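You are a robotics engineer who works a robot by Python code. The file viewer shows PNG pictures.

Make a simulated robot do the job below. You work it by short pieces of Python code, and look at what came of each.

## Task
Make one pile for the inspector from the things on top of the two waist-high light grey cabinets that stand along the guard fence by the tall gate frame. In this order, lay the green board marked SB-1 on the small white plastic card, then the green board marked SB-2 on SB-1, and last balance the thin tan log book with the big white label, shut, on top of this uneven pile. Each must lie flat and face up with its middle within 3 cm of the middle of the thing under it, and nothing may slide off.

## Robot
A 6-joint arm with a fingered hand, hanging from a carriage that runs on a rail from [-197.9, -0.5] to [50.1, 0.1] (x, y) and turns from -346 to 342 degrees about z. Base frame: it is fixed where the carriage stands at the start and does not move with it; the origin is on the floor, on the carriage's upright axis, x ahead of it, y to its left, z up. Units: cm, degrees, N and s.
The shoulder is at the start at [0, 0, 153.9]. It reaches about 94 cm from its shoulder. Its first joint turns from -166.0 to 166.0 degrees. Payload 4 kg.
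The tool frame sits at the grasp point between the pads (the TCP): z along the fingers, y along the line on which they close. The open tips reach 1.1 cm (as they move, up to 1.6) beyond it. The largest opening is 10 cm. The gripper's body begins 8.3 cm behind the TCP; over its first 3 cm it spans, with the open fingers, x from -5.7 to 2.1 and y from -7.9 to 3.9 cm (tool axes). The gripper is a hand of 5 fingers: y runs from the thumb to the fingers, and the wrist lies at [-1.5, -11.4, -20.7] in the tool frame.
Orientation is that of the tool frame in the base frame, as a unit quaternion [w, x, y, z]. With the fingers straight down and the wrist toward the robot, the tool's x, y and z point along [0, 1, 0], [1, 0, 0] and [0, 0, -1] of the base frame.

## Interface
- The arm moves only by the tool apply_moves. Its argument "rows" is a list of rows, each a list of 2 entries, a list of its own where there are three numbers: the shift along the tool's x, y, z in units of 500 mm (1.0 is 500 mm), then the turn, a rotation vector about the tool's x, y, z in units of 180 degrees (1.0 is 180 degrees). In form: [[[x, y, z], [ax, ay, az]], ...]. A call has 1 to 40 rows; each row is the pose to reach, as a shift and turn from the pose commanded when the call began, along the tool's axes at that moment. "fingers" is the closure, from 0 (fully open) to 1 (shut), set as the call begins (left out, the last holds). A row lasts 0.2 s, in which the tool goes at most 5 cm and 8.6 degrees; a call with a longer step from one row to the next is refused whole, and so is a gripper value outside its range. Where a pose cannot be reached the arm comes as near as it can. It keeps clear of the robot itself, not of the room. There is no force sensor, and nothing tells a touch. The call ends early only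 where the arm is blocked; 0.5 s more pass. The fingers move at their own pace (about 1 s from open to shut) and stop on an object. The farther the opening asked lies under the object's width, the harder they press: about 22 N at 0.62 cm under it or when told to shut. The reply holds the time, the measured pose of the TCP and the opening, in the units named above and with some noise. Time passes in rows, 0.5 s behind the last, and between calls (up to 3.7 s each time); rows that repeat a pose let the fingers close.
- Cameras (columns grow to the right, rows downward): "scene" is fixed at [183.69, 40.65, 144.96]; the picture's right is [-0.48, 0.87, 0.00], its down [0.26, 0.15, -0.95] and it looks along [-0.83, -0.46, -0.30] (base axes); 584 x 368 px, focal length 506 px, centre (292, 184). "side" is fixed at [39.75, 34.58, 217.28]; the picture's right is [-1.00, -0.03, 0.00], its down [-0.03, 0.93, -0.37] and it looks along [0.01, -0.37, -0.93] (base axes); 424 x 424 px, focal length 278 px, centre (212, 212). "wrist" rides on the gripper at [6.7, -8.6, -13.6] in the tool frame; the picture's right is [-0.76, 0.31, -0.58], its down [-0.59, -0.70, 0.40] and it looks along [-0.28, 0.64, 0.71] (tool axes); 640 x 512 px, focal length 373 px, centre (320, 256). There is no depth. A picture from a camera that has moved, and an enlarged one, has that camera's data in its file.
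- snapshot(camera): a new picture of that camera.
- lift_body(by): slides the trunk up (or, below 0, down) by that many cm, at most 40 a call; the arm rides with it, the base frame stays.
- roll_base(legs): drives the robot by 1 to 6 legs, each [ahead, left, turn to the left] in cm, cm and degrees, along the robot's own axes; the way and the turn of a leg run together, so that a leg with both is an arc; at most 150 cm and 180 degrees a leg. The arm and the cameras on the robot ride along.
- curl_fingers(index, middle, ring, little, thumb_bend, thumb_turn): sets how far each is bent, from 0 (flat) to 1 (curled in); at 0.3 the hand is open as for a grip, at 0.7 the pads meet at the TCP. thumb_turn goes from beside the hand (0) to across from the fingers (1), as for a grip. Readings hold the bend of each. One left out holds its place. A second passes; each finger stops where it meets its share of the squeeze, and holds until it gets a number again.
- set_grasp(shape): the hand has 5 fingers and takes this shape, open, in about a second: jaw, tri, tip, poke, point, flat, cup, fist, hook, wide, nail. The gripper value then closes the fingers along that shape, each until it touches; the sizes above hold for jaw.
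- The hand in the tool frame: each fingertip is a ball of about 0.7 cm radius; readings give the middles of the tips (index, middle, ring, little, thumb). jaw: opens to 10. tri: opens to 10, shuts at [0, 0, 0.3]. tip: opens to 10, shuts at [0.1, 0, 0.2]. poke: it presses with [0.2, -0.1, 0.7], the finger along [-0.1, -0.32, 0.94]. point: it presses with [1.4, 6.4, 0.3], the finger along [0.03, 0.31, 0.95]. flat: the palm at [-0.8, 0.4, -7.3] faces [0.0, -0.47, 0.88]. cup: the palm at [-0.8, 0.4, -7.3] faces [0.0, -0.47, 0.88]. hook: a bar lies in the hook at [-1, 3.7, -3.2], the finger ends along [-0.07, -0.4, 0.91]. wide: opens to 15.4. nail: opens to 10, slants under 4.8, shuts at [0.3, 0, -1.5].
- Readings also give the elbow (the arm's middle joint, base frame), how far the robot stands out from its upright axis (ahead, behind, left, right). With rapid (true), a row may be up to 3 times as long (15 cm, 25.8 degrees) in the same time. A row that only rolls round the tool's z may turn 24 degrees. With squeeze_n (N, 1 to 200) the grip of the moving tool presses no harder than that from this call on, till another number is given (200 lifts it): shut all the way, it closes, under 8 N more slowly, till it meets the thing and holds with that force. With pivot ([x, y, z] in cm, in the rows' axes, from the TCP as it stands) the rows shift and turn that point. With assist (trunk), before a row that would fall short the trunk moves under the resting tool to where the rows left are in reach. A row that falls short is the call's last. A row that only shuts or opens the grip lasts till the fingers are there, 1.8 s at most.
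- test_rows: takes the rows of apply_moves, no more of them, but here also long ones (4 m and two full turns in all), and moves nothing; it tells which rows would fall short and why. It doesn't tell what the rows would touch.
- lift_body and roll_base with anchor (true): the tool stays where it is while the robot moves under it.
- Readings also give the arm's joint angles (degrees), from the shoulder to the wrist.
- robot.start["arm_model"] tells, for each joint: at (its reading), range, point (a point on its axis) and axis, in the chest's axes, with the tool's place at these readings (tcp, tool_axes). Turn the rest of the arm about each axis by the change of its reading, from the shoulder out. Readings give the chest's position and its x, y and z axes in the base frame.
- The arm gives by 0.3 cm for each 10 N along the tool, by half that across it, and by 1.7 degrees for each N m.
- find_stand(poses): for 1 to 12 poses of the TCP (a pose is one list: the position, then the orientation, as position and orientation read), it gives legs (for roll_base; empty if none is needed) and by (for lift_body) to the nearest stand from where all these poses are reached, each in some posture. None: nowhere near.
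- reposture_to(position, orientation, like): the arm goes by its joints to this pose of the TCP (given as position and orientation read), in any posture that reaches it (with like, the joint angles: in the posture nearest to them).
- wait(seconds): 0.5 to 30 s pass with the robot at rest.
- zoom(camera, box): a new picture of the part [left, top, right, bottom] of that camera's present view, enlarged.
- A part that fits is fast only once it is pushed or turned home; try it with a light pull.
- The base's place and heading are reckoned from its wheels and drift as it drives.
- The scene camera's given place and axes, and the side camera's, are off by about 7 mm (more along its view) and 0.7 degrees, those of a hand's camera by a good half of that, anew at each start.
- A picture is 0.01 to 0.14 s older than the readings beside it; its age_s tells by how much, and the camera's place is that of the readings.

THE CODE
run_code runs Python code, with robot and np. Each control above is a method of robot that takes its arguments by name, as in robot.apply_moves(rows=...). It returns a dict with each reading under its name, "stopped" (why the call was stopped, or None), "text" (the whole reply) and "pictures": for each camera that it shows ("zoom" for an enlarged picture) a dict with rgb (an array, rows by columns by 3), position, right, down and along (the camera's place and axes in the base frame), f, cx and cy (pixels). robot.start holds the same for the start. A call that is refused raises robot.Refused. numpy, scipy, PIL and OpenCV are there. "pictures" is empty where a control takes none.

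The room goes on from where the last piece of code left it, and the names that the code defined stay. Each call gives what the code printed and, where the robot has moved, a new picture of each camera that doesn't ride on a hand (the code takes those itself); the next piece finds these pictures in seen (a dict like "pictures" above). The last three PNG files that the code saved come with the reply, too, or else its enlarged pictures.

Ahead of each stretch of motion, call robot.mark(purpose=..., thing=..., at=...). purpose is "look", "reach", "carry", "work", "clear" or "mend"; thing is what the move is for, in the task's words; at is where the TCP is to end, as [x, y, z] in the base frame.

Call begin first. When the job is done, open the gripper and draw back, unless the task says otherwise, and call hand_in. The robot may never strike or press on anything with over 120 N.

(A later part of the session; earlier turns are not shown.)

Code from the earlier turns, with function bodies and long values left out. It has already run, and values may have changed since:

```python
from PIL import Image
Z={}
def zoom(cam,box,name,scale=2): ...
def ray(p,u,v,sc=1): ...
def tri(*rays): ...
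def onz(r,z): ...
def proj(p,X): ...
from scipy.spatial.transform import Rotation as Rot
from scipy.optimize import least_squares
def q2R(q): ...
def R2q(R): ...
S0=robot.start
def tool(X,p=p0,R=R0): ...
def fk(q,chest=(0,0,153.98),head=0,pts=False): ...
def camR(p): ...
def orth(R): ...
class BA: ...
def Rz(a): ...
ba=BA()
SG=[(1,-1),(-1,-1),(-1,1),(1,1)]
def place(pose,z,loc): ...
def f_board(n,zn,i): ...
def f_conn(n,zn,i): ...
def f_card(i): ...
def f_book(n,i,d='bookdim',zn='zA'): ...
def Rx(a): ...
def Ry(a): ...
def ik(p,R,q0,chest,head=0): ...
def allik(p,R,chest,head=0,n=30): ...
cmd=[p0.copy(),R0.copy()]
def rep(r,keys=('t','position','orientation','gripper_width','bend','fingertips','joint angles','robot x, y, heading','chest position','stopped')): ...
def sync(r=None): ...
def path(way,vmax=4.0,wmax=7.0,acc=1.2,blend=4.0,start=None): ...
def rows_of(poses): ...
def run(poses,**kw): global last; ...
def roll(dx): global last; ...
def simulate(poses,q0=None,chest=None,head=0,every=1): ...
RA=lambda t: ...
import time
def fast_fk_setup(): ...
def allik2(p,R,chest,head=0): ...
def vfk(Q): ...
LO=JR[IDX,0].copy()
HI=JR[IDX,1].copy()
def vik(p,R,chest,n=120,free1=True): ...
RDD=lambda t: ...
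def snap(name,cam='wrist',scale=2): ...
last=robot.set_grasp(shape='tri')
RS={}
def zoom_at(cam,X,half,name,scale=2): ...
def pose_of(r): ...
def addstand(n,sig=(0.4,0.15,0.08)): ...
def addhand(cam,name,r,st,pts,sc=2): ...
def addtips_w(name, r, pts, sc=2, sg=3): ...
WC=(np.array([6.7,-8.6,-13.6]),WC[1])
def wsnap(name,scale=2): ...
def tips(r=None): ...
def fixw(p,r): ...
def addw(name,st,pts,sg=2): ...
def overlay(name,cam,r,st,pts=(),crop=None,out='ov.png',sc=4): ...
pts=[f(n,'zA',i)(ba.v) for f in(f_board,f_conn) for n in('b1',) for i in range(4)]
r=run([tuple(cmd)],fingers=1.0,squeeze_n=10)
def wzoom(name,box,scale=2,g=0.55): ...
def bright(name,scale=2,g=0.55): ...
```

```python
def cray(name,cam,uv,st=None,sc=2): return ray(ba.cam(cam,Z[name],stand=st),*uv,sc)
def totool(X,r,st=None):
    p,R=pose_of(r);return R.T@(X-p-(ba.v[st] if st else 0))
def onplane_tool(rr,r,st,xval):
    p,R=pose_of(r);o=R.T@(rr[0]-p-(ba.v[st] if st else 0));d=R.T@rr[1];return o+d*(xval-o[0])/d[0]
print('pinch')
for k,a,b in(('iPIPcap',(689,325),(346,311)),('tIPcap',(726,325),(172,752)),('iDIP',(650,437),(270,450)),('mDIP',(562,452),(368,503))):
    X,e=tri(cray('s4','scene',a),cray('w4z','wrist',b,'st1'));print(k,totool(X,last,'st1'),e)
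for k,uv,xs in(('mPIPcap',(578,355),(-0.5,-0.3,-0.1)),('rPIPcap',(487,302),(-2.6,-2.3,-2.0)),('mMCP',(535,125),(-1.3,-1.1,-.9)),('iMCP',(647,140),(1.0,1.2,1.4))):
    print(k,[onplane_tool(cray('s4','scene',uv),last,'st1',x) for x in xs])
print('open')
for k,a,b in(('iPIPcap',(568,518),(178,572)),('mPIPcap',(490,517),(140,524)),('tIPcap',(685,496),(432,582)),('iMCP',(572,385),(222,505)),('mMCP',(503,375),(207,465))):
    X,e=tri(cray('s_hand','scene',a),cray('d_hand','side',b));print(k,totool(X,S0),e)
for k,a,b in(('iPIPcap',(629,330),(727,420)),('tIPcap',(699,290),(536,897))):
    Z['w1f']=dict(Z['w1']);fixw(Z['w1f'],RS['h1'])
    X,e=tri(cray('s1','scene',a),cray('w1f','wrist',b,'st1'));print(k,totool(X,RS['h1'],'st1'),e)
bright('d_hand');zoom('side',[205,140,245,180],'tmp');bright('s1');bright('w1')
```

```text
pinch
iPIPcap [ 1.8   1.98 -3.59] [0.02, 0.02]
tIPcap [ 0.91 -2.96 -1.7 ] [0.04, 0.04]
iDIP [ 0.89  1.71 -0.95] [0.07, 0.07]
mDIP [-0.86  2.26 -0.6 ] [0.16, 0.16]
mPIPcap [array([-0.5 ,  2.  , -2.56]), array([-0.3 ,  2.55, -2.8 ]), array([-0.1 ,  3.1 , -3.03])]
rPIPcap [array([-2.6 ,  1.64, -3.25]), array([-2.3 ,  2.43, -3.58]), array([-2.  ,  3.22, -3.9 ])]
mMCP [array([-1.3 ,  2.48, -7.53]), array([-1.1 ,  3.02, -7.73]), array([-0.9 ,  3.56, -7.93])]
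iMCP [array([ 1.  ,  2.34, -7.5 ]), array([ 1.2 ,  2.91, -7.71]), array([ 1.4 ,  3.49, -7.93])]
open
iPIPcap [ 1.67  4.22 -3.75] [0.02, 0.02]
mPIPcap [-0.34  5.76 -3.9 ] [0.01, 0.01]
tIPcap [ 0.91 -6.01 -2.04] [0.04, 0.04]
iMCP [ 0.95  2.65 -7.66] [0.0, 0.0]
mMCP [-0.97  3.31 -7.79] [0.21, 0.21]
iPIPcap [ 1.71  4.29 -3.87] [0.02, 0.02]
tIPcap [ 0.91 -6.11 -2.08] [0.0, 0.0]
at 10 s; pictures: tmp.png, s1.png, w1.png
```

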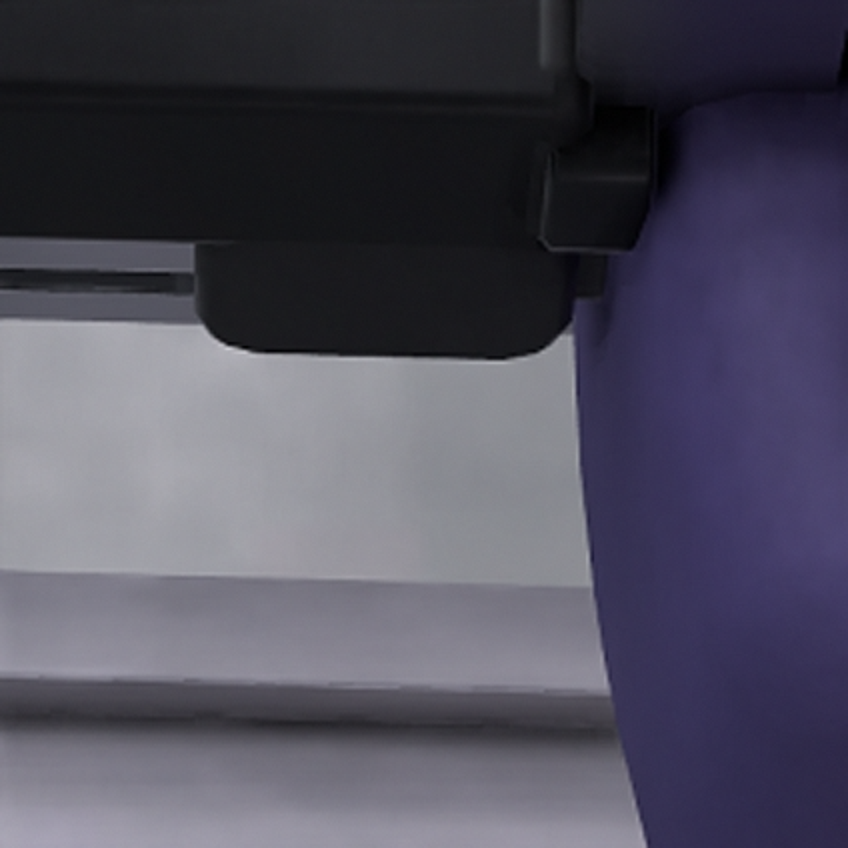

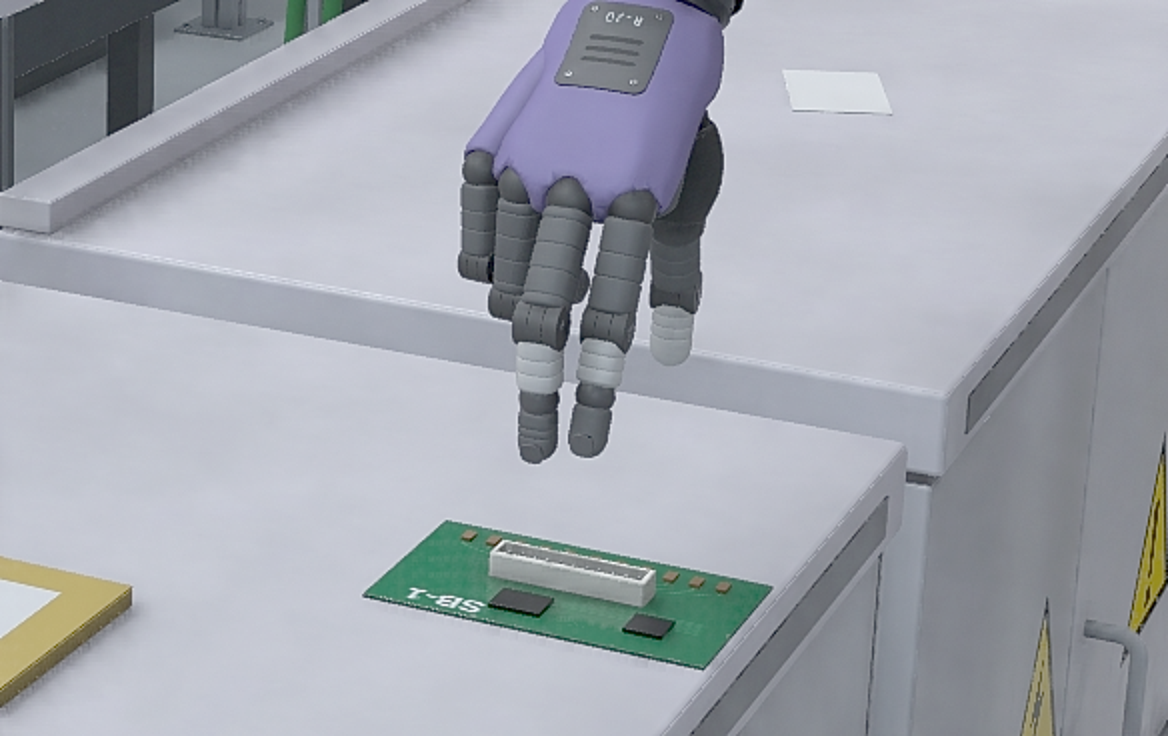

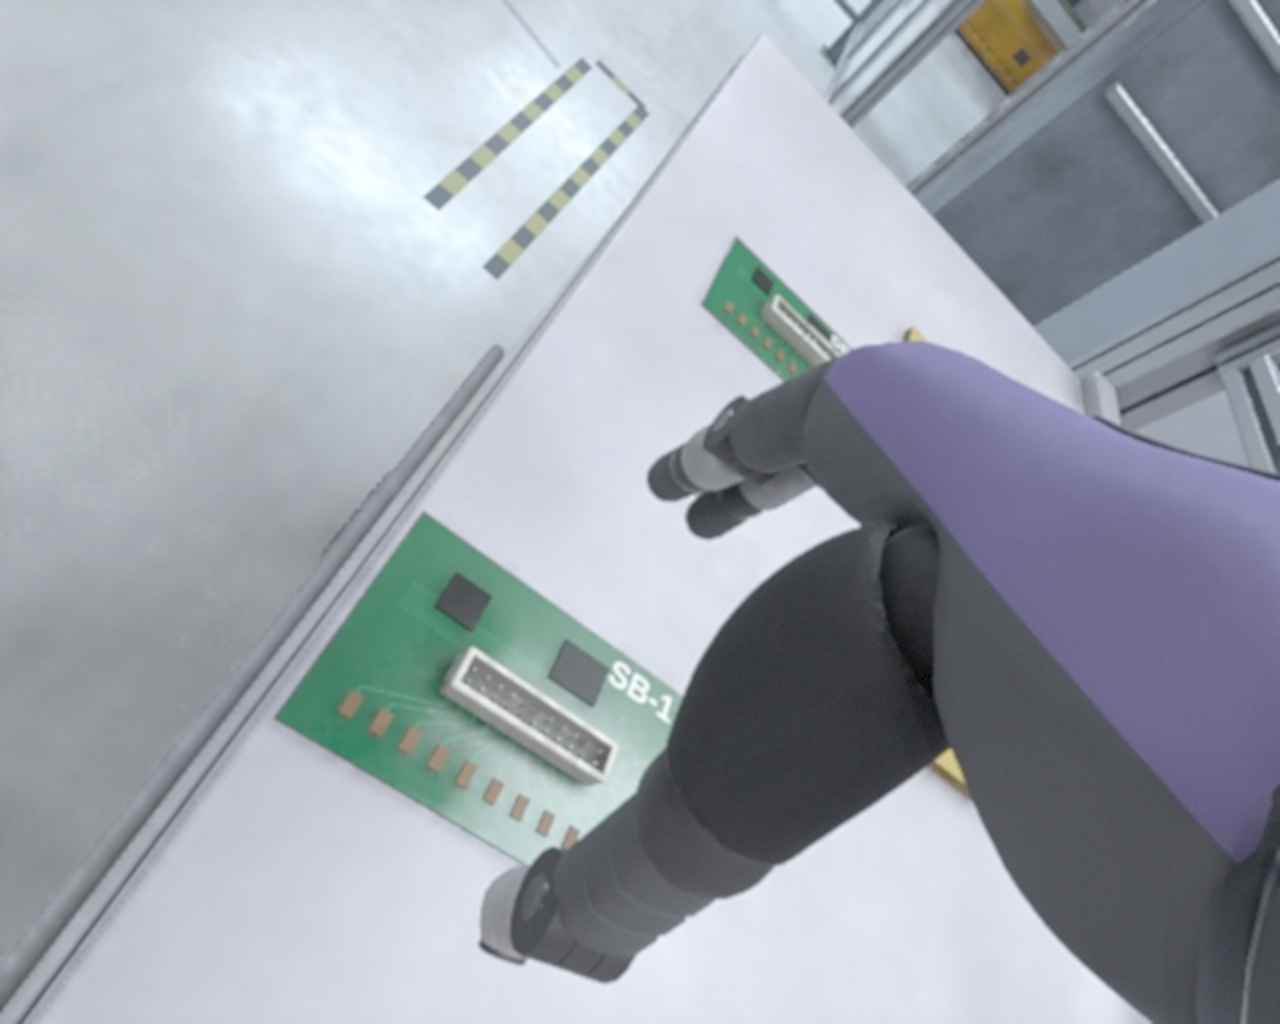

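```python
def margin(q): return np.min(np.minimum(q-LO,HI-q)[1:])
def best(p,R,ch,n=50):
    s=vik(p,R,ch,n);return sorted(s,key=lambda q:-margin(q))
t0=time.time()
for phi in(30,42):
  for yaw in(0,20,40,60):
    R=Rz(yaw)@RDD(phi)
    for zc in(164,155,145,132):
        line=[]
        for dx in(0,10,20,30,40,50,60):
            s=best((dx,12,95),R,(0,0,zc),40)
            if s: line.append('%d:%s m%d'%(dx,s[0].round(0).astype(int).tolist(),margin(s[0])))
        if line: print(phi,yaw,zc,' '.join(line))
print(time.time()-t0)
```

```text
30 0 155 0:[85, -44, 29, -14, 113, -13] m1
30 0 145 0:[77, -62, 61, -60, 105, -61] m4
30 20 155 0:[79, -44, 28, 23, 114, 23] m0
30 20 145 0:[86, -61, 61, 66, 107, 67] m5
30 40 145 10:[63, -58, 67, -81, 77, -79] m3
30 60 145 0:[33, -59, 67, -75, 87, -75] m7 10:[49, -62, 82, -56, 68, -52] m3 20:[68, -58, 83, -70, 50, -60] m8
30 60 132 50:[-50, 8, 89, 79, 6, -7] m4 60:[-40, 20, 71, 69, 6, -1] m14
42 0 155 0:[90, -59, 57, 9, 87, 9] m6
42 20 155 0:[63, -49, 40, -64, 98, -63] m16
42 40 155 0:[48, -49, 43, -68, 92, -68] m16 10:[65, -53, 59, -56, 71, -56] m12 20:[83, -46, 46, -81, 57, -82] m3
42 60 155 0:[38, -57, 63, -38, 77, -38] m8 10:[51, -55, 70, -47, 61, -46] m11 20:[70, -51, 69, -63, 44, -59] m15 30:[94, -47, 59, -79, 24, -74] m5
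42 60 145 30:[95, -66, 93, -73, 20, -58] m0 40:[116, -65, 82, -84, 3, -73] m0 50:[-49, 11, 68, 78, -3, 11] m5 60:[-39, 26, 44, 68, 2, 18] m15
42 60 132 50:[-49, 10, 98, 81, -8, -17] m2 60:[-39, 21, 80, 70, -9, -11] m13
6.773430824279785
at 10 s; pictures: none, as the robot has not moved
```

```python
def vik_many(Ps,R,seeds):
    # Ps relative to the chest; returns best margin solution for each
    m=len(Ps);k=len(seeds);Q=np.tile(np.array(seeds,float),(m,1));p=np.repeat(Ps,k,0);lo=LO.copy();hi=HI.copy()
    for it in range(50):
        P,RR,ax,pt=vfk(Q)
        e=np.concatenate([p-P,Rot.from_matrix(R@RR.transpose(0,2,1)).as_rotvec()*25],1)
        J=np.concatenate([np.cross(ax,P[:,None]-pt),ax*25],2).transpose(0,2,1)
        lam=4 if it<25 else .02
        d=np.degrees(np.linalg.solve(J.transpose(0,2,1)@J+lam*np.eye(6),np.einsum('nij,ni->nj',J,e)[...,None])[...,0])
        d/=np.maximum(1,np.abs(d).max(1,keepdims=True)/20);Q=np.clip(Q+d,lo,hi)
    ok=np.linalg.norm(e,axis=1)<0.05
    M=np.minimum(np.min(np.minimum(Q-LO,HI-Q)[:,1:],1),Q[:,2]-15);M[~ok]=-1
    M=M.reshape(m,k);i=M.argmax(1);return M.max(1),Q.reshape(m,k,6)[np.arange(m),i]
seeds=[[60,-55,60,-50,70,-50],[80,-55,55,0,85,0],[50,-50,80,-30,50,-30],[90,-50,70,-70,40,-60],[70,-50,60,40,80,40]]
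dxs=np.arange(-10,35,5);zcs=np.arange(164,139,-4)
for phi in(28,36):
  for yaw in(25,35,45,55):
    R=Rz(yaw)@RDD(phi);out=[]
    for y,z in((10.8,95.8),(-9.5+9.5*np.cos(np.radians(yaw)),99)):
        Ps=np.array([[dx,y,z-zc] for zc in zcs for dx in dxs],float);M,Q=vik_many(Ps,R,seeds);out.append(M.reshape(len(zcs),-1))
    print('phi',phi,'yaw',yaw,' dx',dxs,' pick | place')
    for i,zc in enumerate(zcs): print(zc,' '.join('%2d'%x if x>=0 else ' .' for x in out[0][i]),' | ',' '.join('%2d'%x if x>=0 else ' .' for x in out[1][i]))
```

```text
phi 28 yaw 25  dx [-10  -5   0   5  10  15  20  25  30]  pick | place
164  .  .  .  .  .  .  .  .  .  |   .  .  .  .  .  .  .  .  .
160  .  .  .  .  .  .  .  .  .  |   .  . 20 20  .  .  .  .  .
156  .  .  .  .  .  .  .  .  .  |   .  . 12 12 15 18  .  .  .
152  .  6  4  .  .  .  .  .  .  |   .  6  5  6  8 11 12  .  .
148  0  6  .  .  .  .  .  .  .  |   4  .  .  0  2  4  6  5  .
144  1  1  1  .  .  .  .  .  .  |   .  .  .  .  .  .  0  1  .
140  .  .  .  .  .  .  .  .  .  |   .  .  .  .  .  .  .  .  .
phi 28 yaw 35  dx [-10  -5   0   5  10  15  20  25  30]  pick | place
164  .  .  .  .  .  .  .  .  .  |   .  .  . 20  .  .  .  .  .
160  .  .  .  .  .  .  .  .  .  |   .  . 20 20 23  .  .  .  .
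156  .  .  .  .  .  .  .  .  .  |   .  . 12 13 15 19 12  .  .
152  .  8  0  .  .  .  .  .  .  |   .  6  5  6  8 11 14  5  .
148  4  5  2  .  .  .  .  .  .  |   .  .  .  0  3  5  8  9  .
144  0  1  .  4  5  .  .  .  .  |   .  .  .  .  .  .  1  3  2
140  .  .  .  .  .  .  .  .  .  |   .  .  .  .  .  .  .  .  .
phi 28 yaw 45  dx [-10  -5   0   5  10  15  20  25  30]  pick | place
164  .  .  .  .  .  .  .  .  .  |   .  .  . 23 27  .  .  .  .
160  .  .  .  .  .  .  .  .  .  |   .  . 21 20 23 27 15  .  .
156  .  .  .  .  .  .  .  .  .  |   .  . 12 13 15 19 23  6  .
152  2  4  .  .  .  .  .  .  .  |   .  7  5  7  9 12 16 13  .
148  4  6  .  .  .  .  .  .  .  |   .  .  .  1  4  7 10 12  1
144  .  3  .  0  2  4  5  .  .  |   .  .  .  .  .  1  4  6  4
140  .  .  .  .  .  .  .  0  .  |   .  .  .  .  .  .  .  1  1
phi 28 yaw 55  dx [-10  -5   0   5  10  15  20  25  30]  pick | place
164  .  .  .  .  .  .  .  .  .  |   .  .  . 24 30 34 27  .  .
160  .  .  .  .  .  .  .  .  .  |   .  . 23 21 23 26 30 12  .
156  .  .  .  .  .  .  .  .  .  |   .  . 13 14 16 19 23 20  .
152  2  1  .  .  .  .  .  .  .  |   .  8  6  7 10 13 17 21  .
148  4  3  .  . 11 11  4  .  .  |   .  0  0  2  5  8 12 16  2
144  .  4  .  0  2  4  6  3  .  |   .  .  .  .  0  3  7 11  4
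140  .  .  .  .  .  .  .  1  .  |   .  .  .  .  .  .  3  6  6
phi 36 yaw 25  dx [-10  -5   0   5  10  15  20  25  30]  pick | place
164  .  .  .  .  .  .  .  .  .  |   .  . 21 22 25  .  .  .  .
160  .  .  .  .  .  .  .  .  .  |   . 15 13 14 16 19  9  .  .
156  .  8  .  .  .  .  .  .  .  |  11  6  6  7  9 11 13  7  .
152  1  9 12  .  .  .  .  .  .  |   1  .  0  1  2  4  6  8  3
148  .  .  .  .  1  5  .  .  .  |   .  .  .  .  .  .  .  1  1
144  .  .  .  .  .  .  .  .  .  |   .  .  .  .  .  .  .  .  .
140  .  .  .  .  .  .  .  .  .  |   .  .  .  .  .  .  .  .  .
phi 36 yaw 35  dx [-10  -5   0   5  10  15  20  25  30]  pick | place
164  .  .  .  .  .  .  .  .  .  |   .  . 22 22 24 29  .  .  .
160  .  .  .  .  .  .  .  .  .  |   . 15 13 14 16 19 23  5  .
156  2 14  .  .  .  .  .  .  .  |   .  6  6  7  9 12 14 14  2
152  6 11  5  8 10  .  .  .  .  |   1  .  0  1  3  6  8  9  6
148  .  .  .  .  1  3  6  0  .  |   .  .  .  .  .  0  2  3  3
144  .  .  .  .  .  .  .  .  .  |   .  .  .  .  .  .  .  .  .
140  .  .  .  .  .  .  .  .  .  |   .  .  .  .  .  .  .  .  .
phi 36 yaw 45  dx [-10  -5   0   5  10  15  20  25  30]  pick | place
164  .  .  .  .  .  .  .  .  .  |   .  . 22 22 24 27 26  .  .
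160  .  .  .  .  .  .  .  .  .  |   . 15 13 14 16 19 23 14  0
156  7  5  .  .  .  .  .  .  .  |   .  6  6  8 10 13 16 18  5
152  9  7  5  7  9 12  7  .  .  |   1  0  0  2  5  7 10 12  7
148  2  .  .  .  1  3  5  7  0  |   .  .  .  .  .  2  5  6  7
144  .  .  .  .  .  .  .  .  0  |   .  .  .  .  .  .  0  1  1
140  .  .  .  .  .  .  .  .  .  |   .  .  .  .  .  .  .  .  .
phi 36 yaw 55  dx [-10  -5   0   5  10  15  20  25  30]  pick | place
164  .  .  .  .  .  .  .  .  .  |   .  . 23 22 24 27 31 19  .
160  .  .  .  .  .  .  .  .  .  |   . 17 14 15 17 20 24 24  2
156  6  2  .  .  .  6  .  .  .  |   .  7  7  9 11 14 18 21  5
152  9  6  6  7  9 11 13  6  .  |   2  0  1  3  6  9 13 16  7
148  5  .  .  .  1  3  5  7  3  |   .  .  .  .  1  4  8 11  8
144  .  .  .  .  .  .  .  0  1  |   .  .  .  .  .  0  4  6  7
140  .  .  .  .  .  .  .  .  .  |   .  .  .  .  .  .  .  2  3
at 10 s; pictures: none, as the robot has not moved
```

```python
seeds=[[-40,20,70,70,5,0],[-35,45,50,60,0,0],[-30,60,50,60,10,-20],[-30,30,40,60,10,30]]
dxs=np.arange(45,90,5);zcs=np.arange(148,109,-5)
for phi in(28,38):
  for yaw in(30,40,50):
    R=Rz(yaw)@RDD(phi);out=[]
    for y,z in((13,95.8),(-9.5+9.5*np.cos(np.radians(yaw)),99)):
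        Ps=np.array([[dx,y,z-zc] for zc in zcs for dx in dxs],float);M,Q=vik_many(Ps,R,seeds);out.append(M.reshape(len(zcs),-1))
        if y==13: print(Ps[M.argmax()],Q[M.argmax()])
    print('phi',phi,'yaw',yaw,' dx',dxs,' pick | place')
    for i,zc in enumerate(zcs): print(zc,' '.join('%2d'%x if x>=0 else ' .' for x in out[0][i]),' | ',' '.join('%2d'%x if x>=0 else ' .' for x in out[1][i]))
```

```text
[ 45.   13.  -52.2] [-61.79  31.19  22.    84.   -14.17  31.15]
phi 28 yaw 30  dx [45 50 55 60 65 70 75 80 85]  pick | place
148  .  .  .  .  .  .  .  .  .  |   .  .  .  .  .  .  .  .  .
143  .  .  .  .  .  .  .  .  .  |   .  .  .  .  .  .  .  .  .
138  .  .  .  .  .  .  .  .  .  |   .  .  .  .  .  .  .  .  .
133  .  .  .  .  .  .  .  .  .  |   .  .  .  .  .  .  .  .  .
128  .  .  .  .  .  .  .  .  .  |   .  .  .  .  .  .  .  .  .
123  .  .  .  .  .  .  .  .  .  |   .  .  .  .  .  .  .  .  .
118  .  .  .  .  .  .  .  .  .  |   .  .  .  .  .  .  .  .  .
113  .  .  .  .  .  .  .  .  .  |   .  .  .  .  0  0  .  .  .
[ 45.   13.  -52.2] [-61.79  26.77  27.01  84.    -6.98  33.34]
phi 28 yaw 40  dx [45 50 55 60 65 70 75 80 85]  pick | place
148  .  .  .  .  .  .  .  .  .  |   .  .  .  .  .  .  .  .  .
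143  .  .  .  .  .  .  .  .  .  |   .  .  .  .  .  .  .  .  .
138  .  .  .  .  .  .  .  .  .  |   .  .  1  3  .  .  .  .  .
133  .  .  .  .  .  .  .  .  .  |   .  .  3  6  7  .  .  .  .
128  .  .  .  .  .  .  .  .  .  |   .  1  4  7  9 10  .  .  .
123  .  .  .  .  .  .  .  .  .  |   .  2  5  8 10 11  .  .  .
118  .  .  .  .  .  .  .  .  .  |   .  3  6  8 10 12 13  .  .
113  .  .  .  .  .  .  .  .  .  |   0  3  6  8 11 13 14  .  .
[ 75.   13.  -17.2] [-32.69  60.78  31.37  72.38   8.35  -2.07]
phi 28 yaw 50  dx [45 50 55 60 65 70 75 80 85]  pick | place
148  .  .  .  .  .  .  .  .  .  |   1  7 10  .  .  .  .  .  .
143  .  .  .  .  .  .  .  .  .  |   4 10 14 16 16  .  .  .  .
138  .  .  .  .  .  .  .  .  .  |   6 12 16 19 21 20  .  .  .
133  .  .  .  .  .  .  .  .  .  |   7 13 17 20 23 24  .  .  .
128  .  .  .  1  4  .  .  .  .  |   8 14 18 21 23 25 26  .  .
123  .  .  .  3  6  7  .  .  .  |   8 13 17 21 23 26 27 13  .
118  .  .  1  4  7  9  .  .  .  |   8 13 16 20 23 25 27 28  .
113  .  .  1  5  8 10 11  .  .  |   7 11 15 18 22 24 27 29  .
[ 45.   13.  -52.2] [-59.3   41.75   2.34  84.   -17.28  43.09]
phi 38 yaw 30  dx [45 50 55 60 65 70 75 80 85]  pick | place
148  .  .  .  .  .  .  .  .  .  |   .  .  .  .  .  .  .  .  .
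143  .  .  .  .  .  .  .  .  .  |   .  .  .  .  .  .  .  .  .
138  .  .  .  .  .  .  .  .  .  |   .  .  .  .  .  .  .  .  .
133  .  .  .  .  .  .  .  .  .  |   .  .  .  .  .  .  .  .  .
128  .  .  .  .  .  .  .  .  .  |   .  .  .  .  .  .  .  .  .
123  .  .  .  .  .  .  .  .  .  |   .  .  .  .  .  .  .  .  .
118  .  .  .  .  .  .  .  .  .  |   .  .  .  .  .  .  .  .  .
113  .  .  .  .  .  .  .  .  .  |   .  .  .  .  .  .  .  .  .
[ 45.   13.  -52.2] [-59.14  39.36   2.    84.   -12.08  47.39]
phi 38 yaw 40  dx [45 50 55 60 65 70 75 80 85]  pick | place
148  .  .  .  .  .  .  .  .  .  |   .  .  2  .  .  .  .  .  .
143  .  .  .  .  .  .  .  .  .  |   .  .  2  5  .  .  .  .  .
138  .  .  .  .  .  .  .  .  .  |   .  .  2  5  8  .  .  .  .
133  .  .  .  .  .  .  .  .  .  |   .  .  1  5  8 11  .  .  .
128  .  .  .  .  .  .  .  .  .  |   .  .  1  4  7 10  .  .  .
123  .  .  .  .  .  .  .  .  .  |   .  .  0  3  6 10 12  .  .
118  .  .  .  .  .  .  .  .  .  |   .  .  .  2  5  9 12  .  .
113  .  .  .  .  .  .  .  .  .  |   .  .  .  1  4  7 11  .  .
[ 75.   13.  -22.2] [-32.43  62.2   26.31  72.41  -0.55   1.43]
phi 38 yaw 50  dx [45 50 55 60 65 70 75 80 85]  pick | place
148  .  .  .  .  .  .  .  .  .  |   6 12 16 19 17  .  .  .  .
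143  .  .  .  .  .  .  .  .  .  |   6 12 16 20 22 16  .  .  .
138  .  .  .  1  .  .  .  .  .  |   5 11 16 19 22 25  .  .  .
133  .  .  .  1  5  .  .  .  .  |   5 10 15 18 22 24 26  .  .
128  .  .  .  1  5  8  .  .  .  |   3  8 13 17 20 23 26  7  .
123  .  .  .  0  4  8  .  .  .  |   1  6 10 15 18 22 25 25  .
118  .  .  .  0  4  8 11  .  .  |   .  3  7 12 16 20 23 27  .
113  .  .  .  .  3  7 11  .  .  |   .  0  4  9 13 17 22 26  .
at 10 s; pictures: none, as the robot has not moved
```

```python
PY=38.0
def T(p,R):
    M=np.eye(4);M[:3,:3]=R;M[:3,3]=p;return M
Tb1=T([73.84+0.31,1.75,94.56],Rz(0.22))   # board frame: middle of its underside
G1=np.linalg.inv(T(*cmd))@Tb1
def tcp_for(G,p,yaw,Rb=None):
    M=T(p,Rz(yaw) if Rb is None else Rb)@np.linalg.inv(G);return M[:3,3],M[:3,:3]
tgt=tcp_for(G1,[68,-9.45,98.6],PY)
P2=path([(cmd[0]+[0,0,4],cmd[1]),tgt],vmax=3,wmax=6.5,acc=0.7,blend=3)
q=simulate(P2,every=2)
print(ik(*tcp_for(G1,[68,-9.45,94.6],PY),q,last['chest position']))
```

```text
0 [74.02  3.05 96.61] [ -1.  -4. 101.  -3. -60.   4.] e0.00 elbow [ 30.   0. 117.] j4 [ 55.   0. 116.] j5 [ 63.   1. 117.]
2 [73.7   2.51 99.23] [  2.  -4. 106. -10. -65.   7.] e0.00 elbow [ 30.  -0. 117.] j4 [ 55.  -1. 118.] j5 [ 62.  -0. 120.]
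4 [71.72 -0.79 99.93] [ 20.  -1. 106. -52. -64.  22.] e0.00 elbow [ 31.  -1. 117.] j4 [ 55. -10. 119.] j5 [ 61.  -5. 121.]
6 [69.39 -4.69 99.95] [ 33.   5. 100. -83. -58.  29.] e0.00 elbow [ 34.  -4. 117.] j4 [ 55. -18. 120.] j5 [ 60. -12. 121.]
8 [67.7  -7.5  99.96] [ 38.   6.  95. -84. -55.  17.] e2.83 elbow [ 34.  -4. 117.] j4 [ 54. -20. 119.] j5 [ 59. -14. 119.]
10 [67.1  -8.5  99.96] [ 39.   6.  93. -84. -54.  13.] e3.93 elbow [ 34.  -5. 117.] j4 [ 54. -21. 118.] j5 [ 59. -15. 118.]
(array([ 40.59,   7.52,   0.  ,  86.51, -84.  , -53.48,   7.97]), np.float64(1.3240736773261117))
at 10 s; pictures: none, as the robot has not moved
```

```python
for dx in(50,54,57,60):
    for z in(94.6,97.6):
        print(dx,z,ik(*tcp_for(G1,[28.2+dx,-9.45,z],PY),[25,10,0,80,-60,-50,20],last['chest position']))
```

```text
50 94.6 (array([ 32.18,  21.22,   0.  ,  67.99, -71.81, -52.72,   2.07]), np.float64(6.006600306770297e-14))
50 97.6 (array([ 32.52,  22.43,   0.  ,  72.44, -79.56, -54.11,  11.29]), np.float64(1.7569745350888647e-14))
54 94.6 (array([ 29.18,  26.92,   0.  ,  58.55, -64.45, -51.19,  -3.47]), np.float64(1.5673032708990046e-14))
54 97.6 (array([ 29.62,  27.65,   0.  ,  63.42, -71.6 , -53.31,   5.01]), np.float64(2.394612244119946e-14))
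57 94.6 (array([ 27.11,  31.89,   0.  ,  49.93, -58.67, -49.25,  -8.31]), np.float64(4.222182206379516e-12))
57 97.6 (array([ 27.59,  32.09,   0.  ,  55.53, -65.37, -52.02,  -0.27]), np.float64(3.0993793639267897e-12))
60 94.6 (array([ 25.14,  38.03,   0.  ,  38.76, -52.39, -46.1 , -14.17]), np.float64(1.860092369769063e-14))
60 97.6 (array([ 25.67,  37.3 ,   0.  ,  45.97, -58.8 , -49.85,  -6.25]), np.float64(2.1247979239996367e-14))
at 10 s; pictures: none, as the robot has not moved
```

```python
tgt=tcp_for(G1,[81.5,-9.45,97.6],PY)
P2=path([(cmd[0]+[0,0,3.2],cmd[1]),tgt],vmax=3,wmax=6.0,acc=0.6,blend=2.5)
q=simulate(P2,every=3)
robot.mark(purpose='carry',thing='green board SB-1',at=[0.3,-8.5,96.0])
r=run(P2);rep(r)
wsnap('w5');zoom_at('scene',[81,-9,101],45,'s5');zoom_at('side',[81,-9,100],36,'d5')
```

```text
0 [74.02  3.05 96.5 ] [ -1.  -4. 101.  -3. -60.   4.] e0.00 elbow [ 30.   0. 117.] j4 [ 55.   0. 116.] j5 [ 63.   1. 117.]
3 [74.93  1.45 99.1 ] [  8.  -1. 103. -22. -64.  11.] e0.00 elbow [ 31.  -0. 117.] j4 [ 56.  -4. 118.] j5 [ 64.  -2. 120.]
6 [77.97 -3.88 99.02] [ 24.  13.  87. -61. -58.  17.] e0.00 elbow [ 39.  -5. 119.] j4 [ 62. -15. 119.] j5 [ 68. -10. 120.]
9 [80.16 -7.72 98.97] [ 29.  24.  69. -72. -54.   9.] e0.00 elbow [ 44.  -9. 122.] j4 [ 66. -21. 119.] j5 [ 72. -16. 120.]
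11 [80.6  -8.5  98.96] [ 30.  27.  65. -73. -54.   6.] e0.00 elbow [ 46. -10. 122.] j4 [ 67. -23. 120.] j5 [ 73. -17. 120.]
rows 12 err [-0.09  0.2  -0.16] [-0.15  0.37  0.18] stopped None
t 12.8
position [80.51, -8.3, 98.8]
orientation [-0.018, 0.437, 0.899, 0.005]
gripper_width 0.72
bend [0.67, 0.68, 1.0, 1.0, 0.67, 1.0]
fingertips [[0.8, 1.08, 0.25], [-0.9, 0.93, 0.46], [-2.27, -1.86, -5.51], [-3.23, -1.73, -6.25], [0.02, -1.41, 0.28]]
joint angles [30.0, 26.7, 0.0, 64.8, -72.6, -53.7, 5.8]
robot x, y, heading [28.33, -0.02, 0.3]
chest position [28.21, 0.02, 153.96]
stopped None
at 13 s; pictures: scene, side, w5.png, s5.png, d5.png
```

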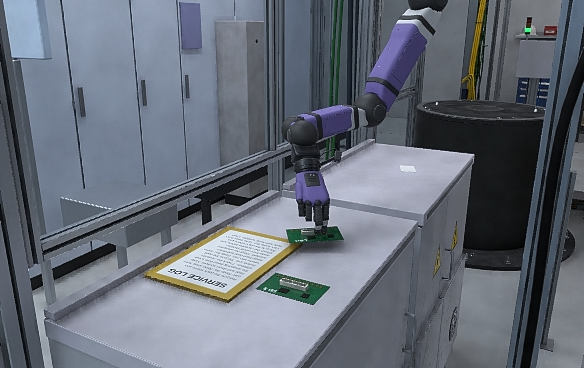

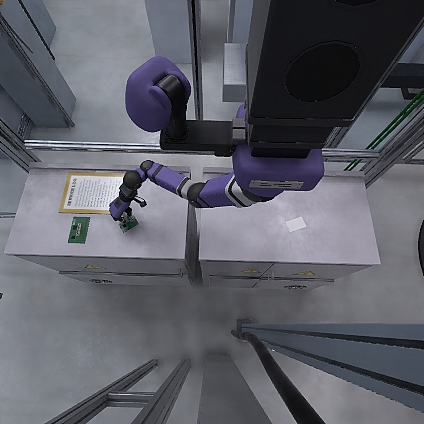

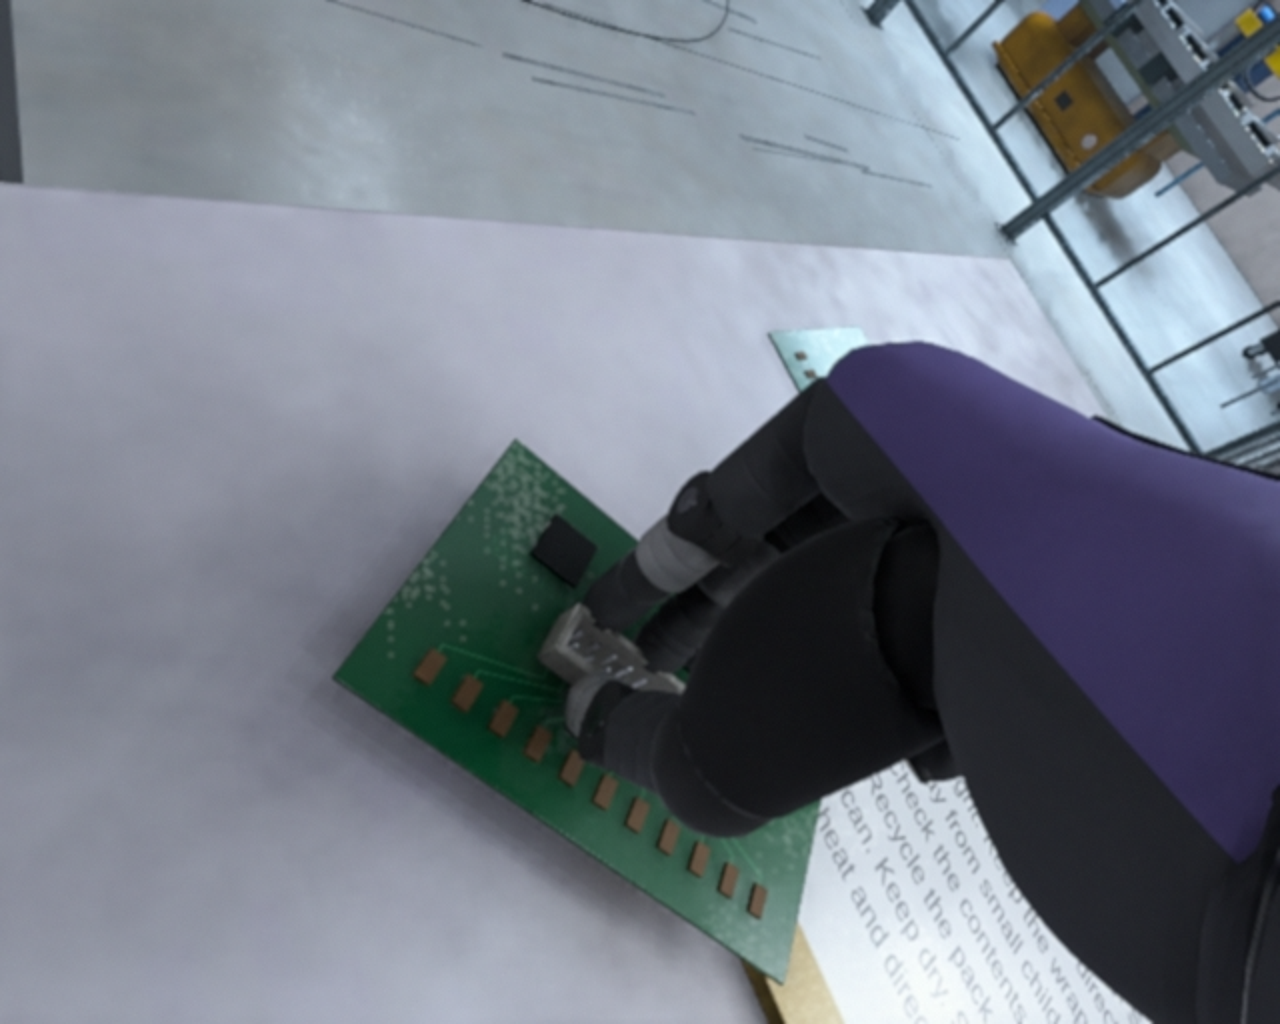

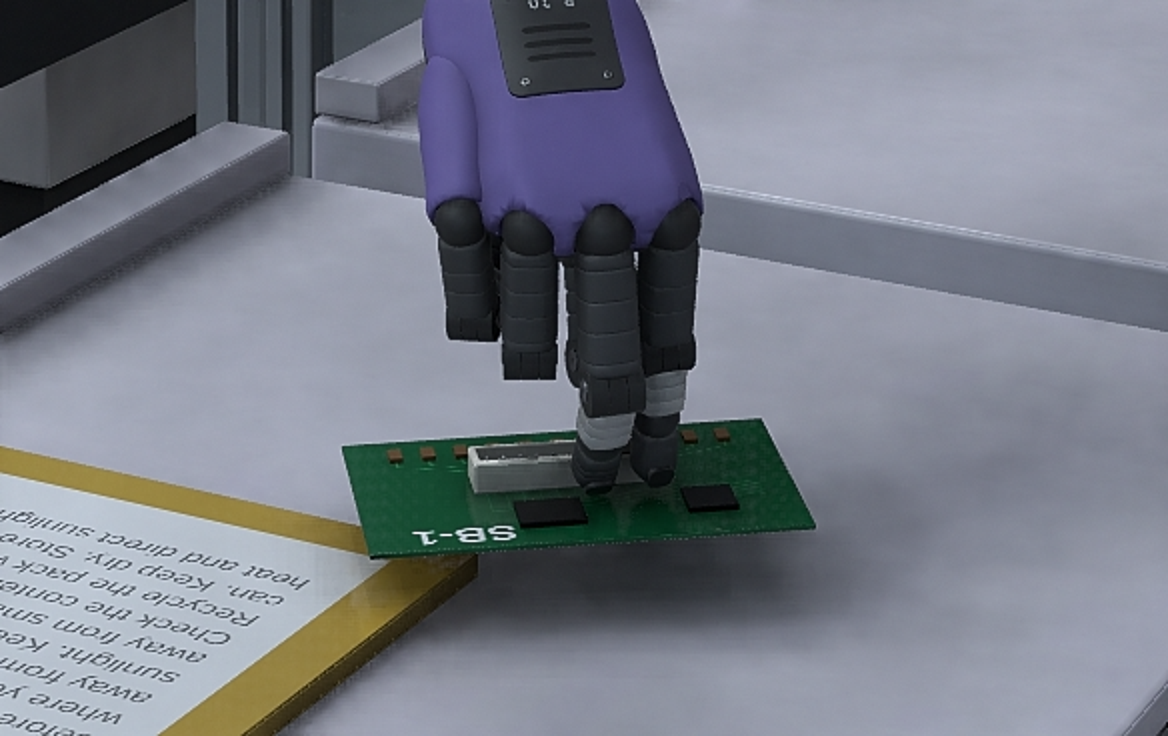

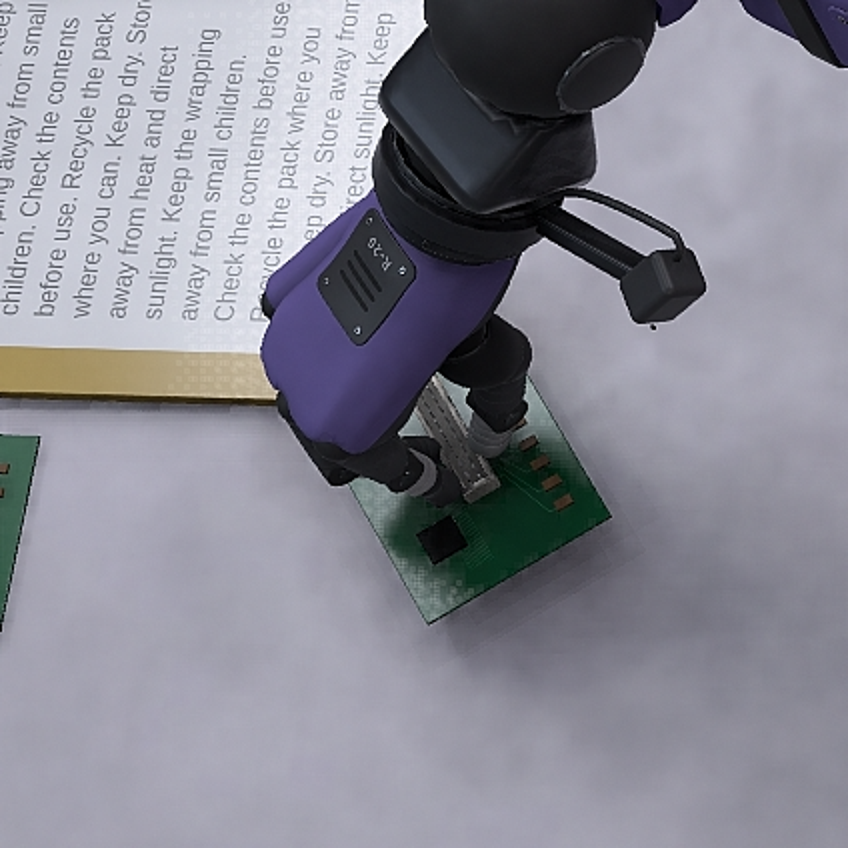

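```python
def BP(i): return np.array([SG[i][0]*4,SG[i][1]*6.5,0.16])
def CP(i): return np.array([-0.31+SG[i][0]*0.66,SG[i][1]*2.98,1.2])
def fitpose(obs,M0,flat=None,verbose=True):
    """obs: (name,cam,stand,uv,local point[,sigma]) ; returns 4x4 in the world of the fit"""
    cams={(o[0]):ba.cam(o[1],Z[o[0]],stand=o[2]) for o in obs}
    def mk(x):
        if flat is not None: return T([M0[0,3]+x[0],M0[1,3]+x[1],flat],Rz(x[2]+np.degrees(np.arctan2(M0[1,0],M0[0,0]))))
        return T(M0[:3,3]+x[:3],M0[:3,:3]@Rot.from_rotvec(np.radians(x[3:])).as_matrix())
    def res(x):
        M=mk(x);return np.concatenate([(proj(cams[o[0]],M[:3,:3]@o[4]+M[:3,3])*2-o[3])/(o[5] if len(o)>5 else 2) for o in obs])
    o=least_squares(res,np.zeros(3 if flat is not None else 6));M=mk(o.x)
    if verbose: print('pos',M[:3,3],'ypr',Rot.from_matrix(M[:3,:3]).as_euler('ZYX',degrees=True),'rms',np.sqrt((o.fun**2).mean()).round(2),'max',np.abs(o.fun).max().round(1),'sd',np.sqrt(np.diag(np.linalg.inv(o.jac.T@o.jac))))
    return M
addhand('scene','s5',last,'st1',{0:(654,464),'sc3':(607,74),'sc4':(525,81)})
addhand('side','d5',last,'st1',{'sc1':(402,270),'sc2':(370,220),'sc3':(357,330),'sc4':(326,281)})
ob=[('s5','scene',None,uv,BP(i)) for i,uv in enumerate([(370,556),(342,446),(761,419),(815,526)])]+[('d5','side',None,(611,517),BP(2)),('d5','side',None,(429,625),BP(3))]
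obw=[('w5','wrist','st1',uv,P) for uv,P in(((516,438),BP(3)),((333,679),BP(2)),((782,982),BP(1)),((582,604),CP(3)))]
M=fitpose(ob,T(*cmd)@G1);M=fitpose(obw,M);M=fitpose(ob+obw,M)
pp,RR=pose_of(last);G1=np.linalg.inv(T(pp+ba.v['st1'],RR))@M;print(G1)
r=roll(-80.2)
wsnap('w6');zoom_at('scene',[1,-9,101],33,'s6');zoom_at('side',[1,-9,100],36,'d6')
```

```text
pos [81.38 -9.31 97.28] ypr [35.1   0.93  1.45] rms 0.29 max 0.5 sd [0.06 0.04 0.04 0.33 0.45 0.38]
pos [81.43 -9.22 97.36] ypr [35.67  0.46  1.95] rms 0.32 max 0.6 sd [0.07 0.02 0.08 1.07 1.34 0.37]
pos [81.45 -9.24 97.33] ypr [35.41  0.65  1.44] rms 0.63 max 1.3 sd [0.02 0.02 0.03 0.24 0.39 0.18]
[[-0.05  1.    0.01 -1.46]
 [ 1.    0.05  0.    0.04]
 [ 0.    0.01 -1.    1.47]
 [ 0.    0.    0.    1.  ]]
t: 17.2
position: [-0.26, -8.27, 98.75]
orientation: [-0.014, 0.435, 0.9, 0.009]
gripper_width: 0.72
shape: tri
bend: [0.67, 0.69, 1.0, 1.0, 0.67, 1.0]
fingertips: [[0.79, 1.05, 0.28], [-0.99, 0.9, 0.4], [-2.27, -1.86, -5.51], [-3.23, -1.73, -6.25], [0.12, -1.4, 0.3]]
joint angles: [30.1, 26.6, 0.0, 64.9, -72.4, -53.2, 5.5]
elbow: [-35.52, -10.3, 122.45]
trunk travel left (down, up): [-49.2, 10.8]
robot x, y, heading: [-52.45, 0.32, 0.4]
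stands out: [58.2, 9.7, 9.7, 28.0]
chest position: [-52.72, -0.06, 153.92]
chest axes: [[1.0, 0.0084, 0.0001], [-0.0084, 1.0, 0.0], [-0.0001, 0.0, 1.0]]
at 17 s; pictures: scene, side, w6.png, s6.png, d6.png
```

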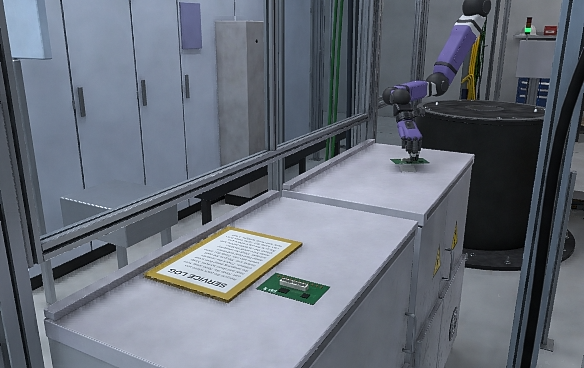

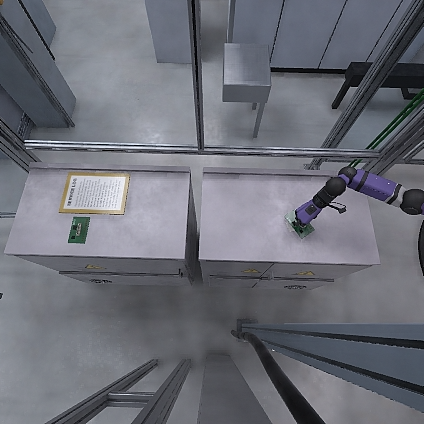

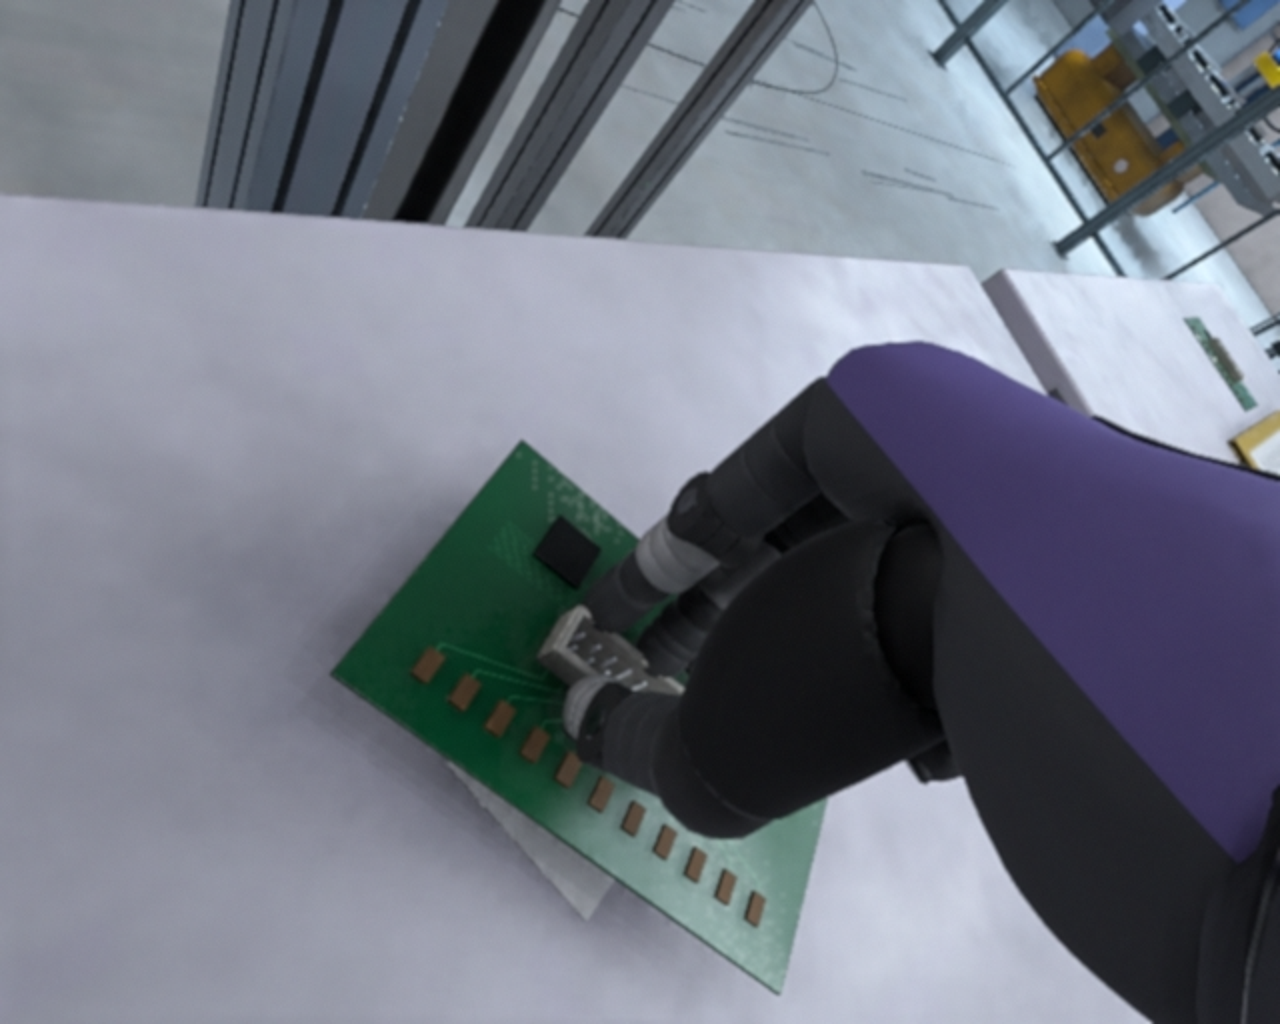

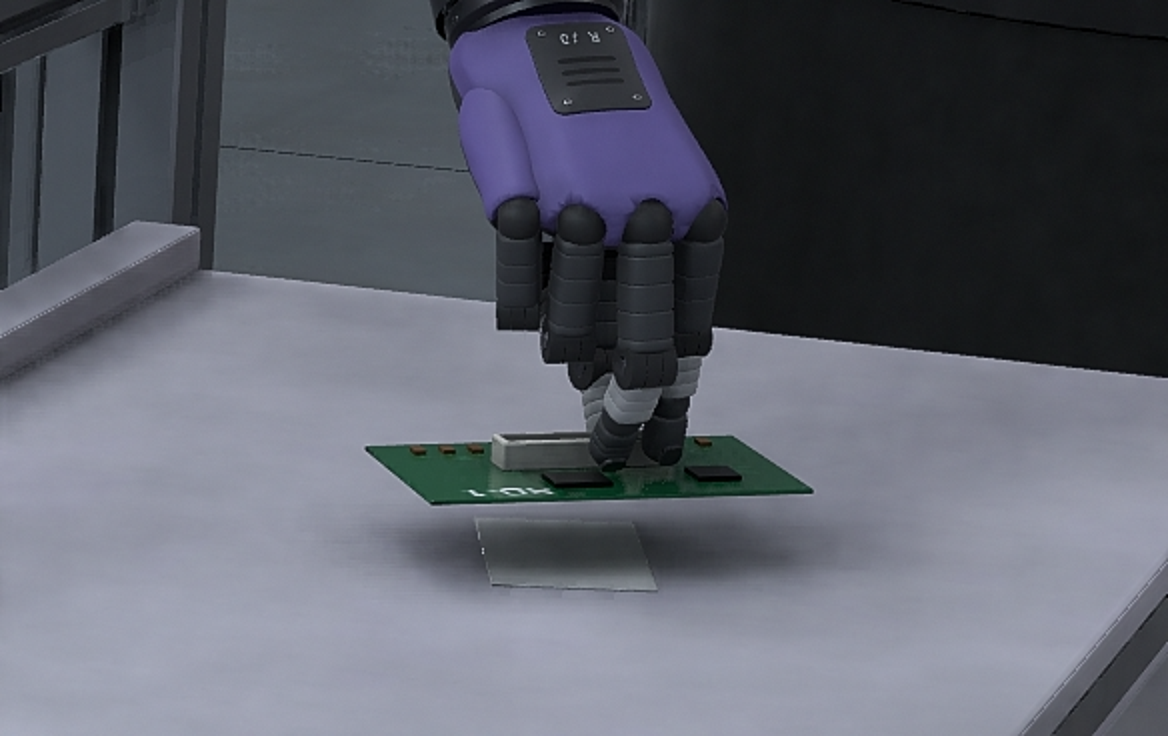

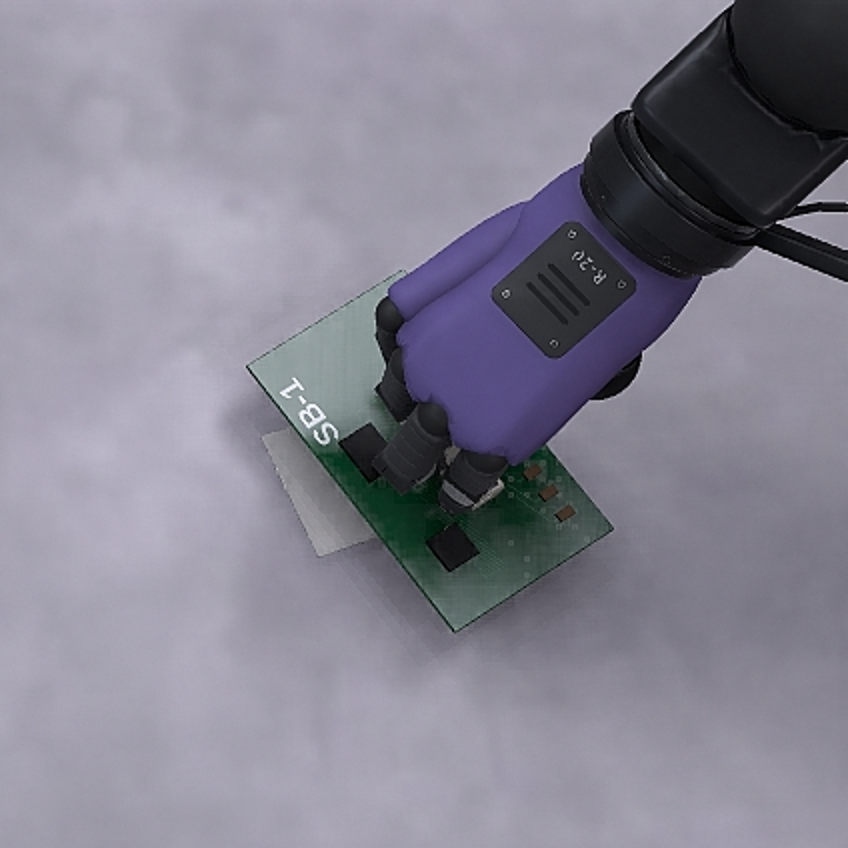

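```python
addstand('st2',(0.8,0.4,0.1))
addhand('scene','s6',last,'st2',{'sc1':(610,29),'sc2':(541,34),'sc3':(638,97),'sc4':(568,102)})
addhand('side','d6',last,'st2',{'sc1':(621,285),'sc2':(572,234),'sc3':(554,344),'sc4':(506,294)})
addw('w6','st2',(((588,918),f_card(2)),((1229,441),f_book('book',2))))
def addfree(n,M,obs):
    ba.var(n,np.zeros(6))
    def fn(v,P): 
        return M[:3,3]+v[n][:3]+M[:3,:3]@Rot.from_rotvec(np.radians(v[n][3:])).apply(P)
    for name,cam,st,uv,P in obs: ba.add(cam,Z[name],uv,lambda v,P=P:fn(v,P),1.5 if cam!='wrist' else 2.5,2,stand=st,tag=name)
ob=[('s6','scene',None,uv,BP(i)) for i,uv in enumerate([(433,502),(364,447),(733,436),(813,490)])]+[('d6','side',None,uv,BP(i)) for i,uv in enumerate([(246,367),(403,270),(614,528),(455,632)])]
obw=[('w6','wrist','st2',uv,P) for uv,P in(((523,440),BP(3)),((331,673),BP(2)),((780,993),BP(1)),((582,605),CP(3)))]
M=fitpose(ob,T(*cmd)@G1)
addfree('f6',M,ob+obw)
ba.solve();ba.show('st','card','zA','zB','b2','wrist','book')
M=fitpose(ob+obw,M)
```

```text
pos [ 0.53 -9.1  97.34] ypr [33.97 -1.24  0.59] rms 0.34 max 0.6 sd [0.04 0.03 0.04 0.31 0.46 0.27]
rms 2.7298276086948046
  big wrist w2tip4 [ 4.31 -1.14]
  big wrist w6 [-40.81  -4.78]
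  big wrist w6 [10.74 14.81]
wrist_t [ 0.09 -0.03 -0.8 ] +- [0.07 0.06 0.06]
wrist_r [ 0.14 -0.   -0.76] +- [0.14 0.16 0.18]
zA [94.57] +- [0.06]
zB [94.63] +- [0.06]
b2 [102.43  -3.24   0.35] +- [0.11 0.14 0.16]
card [ 1.2  -9.61 21.59] +- [0.09 0.1  0.24]
book [ 98.33 -22.38   0.28] +- [0.09 0.13 0.13]
carddim [4.29 2.66] +- [0.02 0.02]
bookdim [15.5  10.99  0.82] +- [0.03 0.03 0.03]
st1 [-0.13  0.3  -0.  ] +- [0.1  0.1  0.05]
st2 [-0.15  0.18 -0.02] +- [0.09 0.1  0.05]
pos [ 0.4  -9.25 97.33] ypr [34.18 -1.21  0.55] rms 0.46 max 0.9 sd [0.02 0.02 0.03 0.24 0.4  0.17]
at 17 s; pictures: none, as the robot has not moved
```

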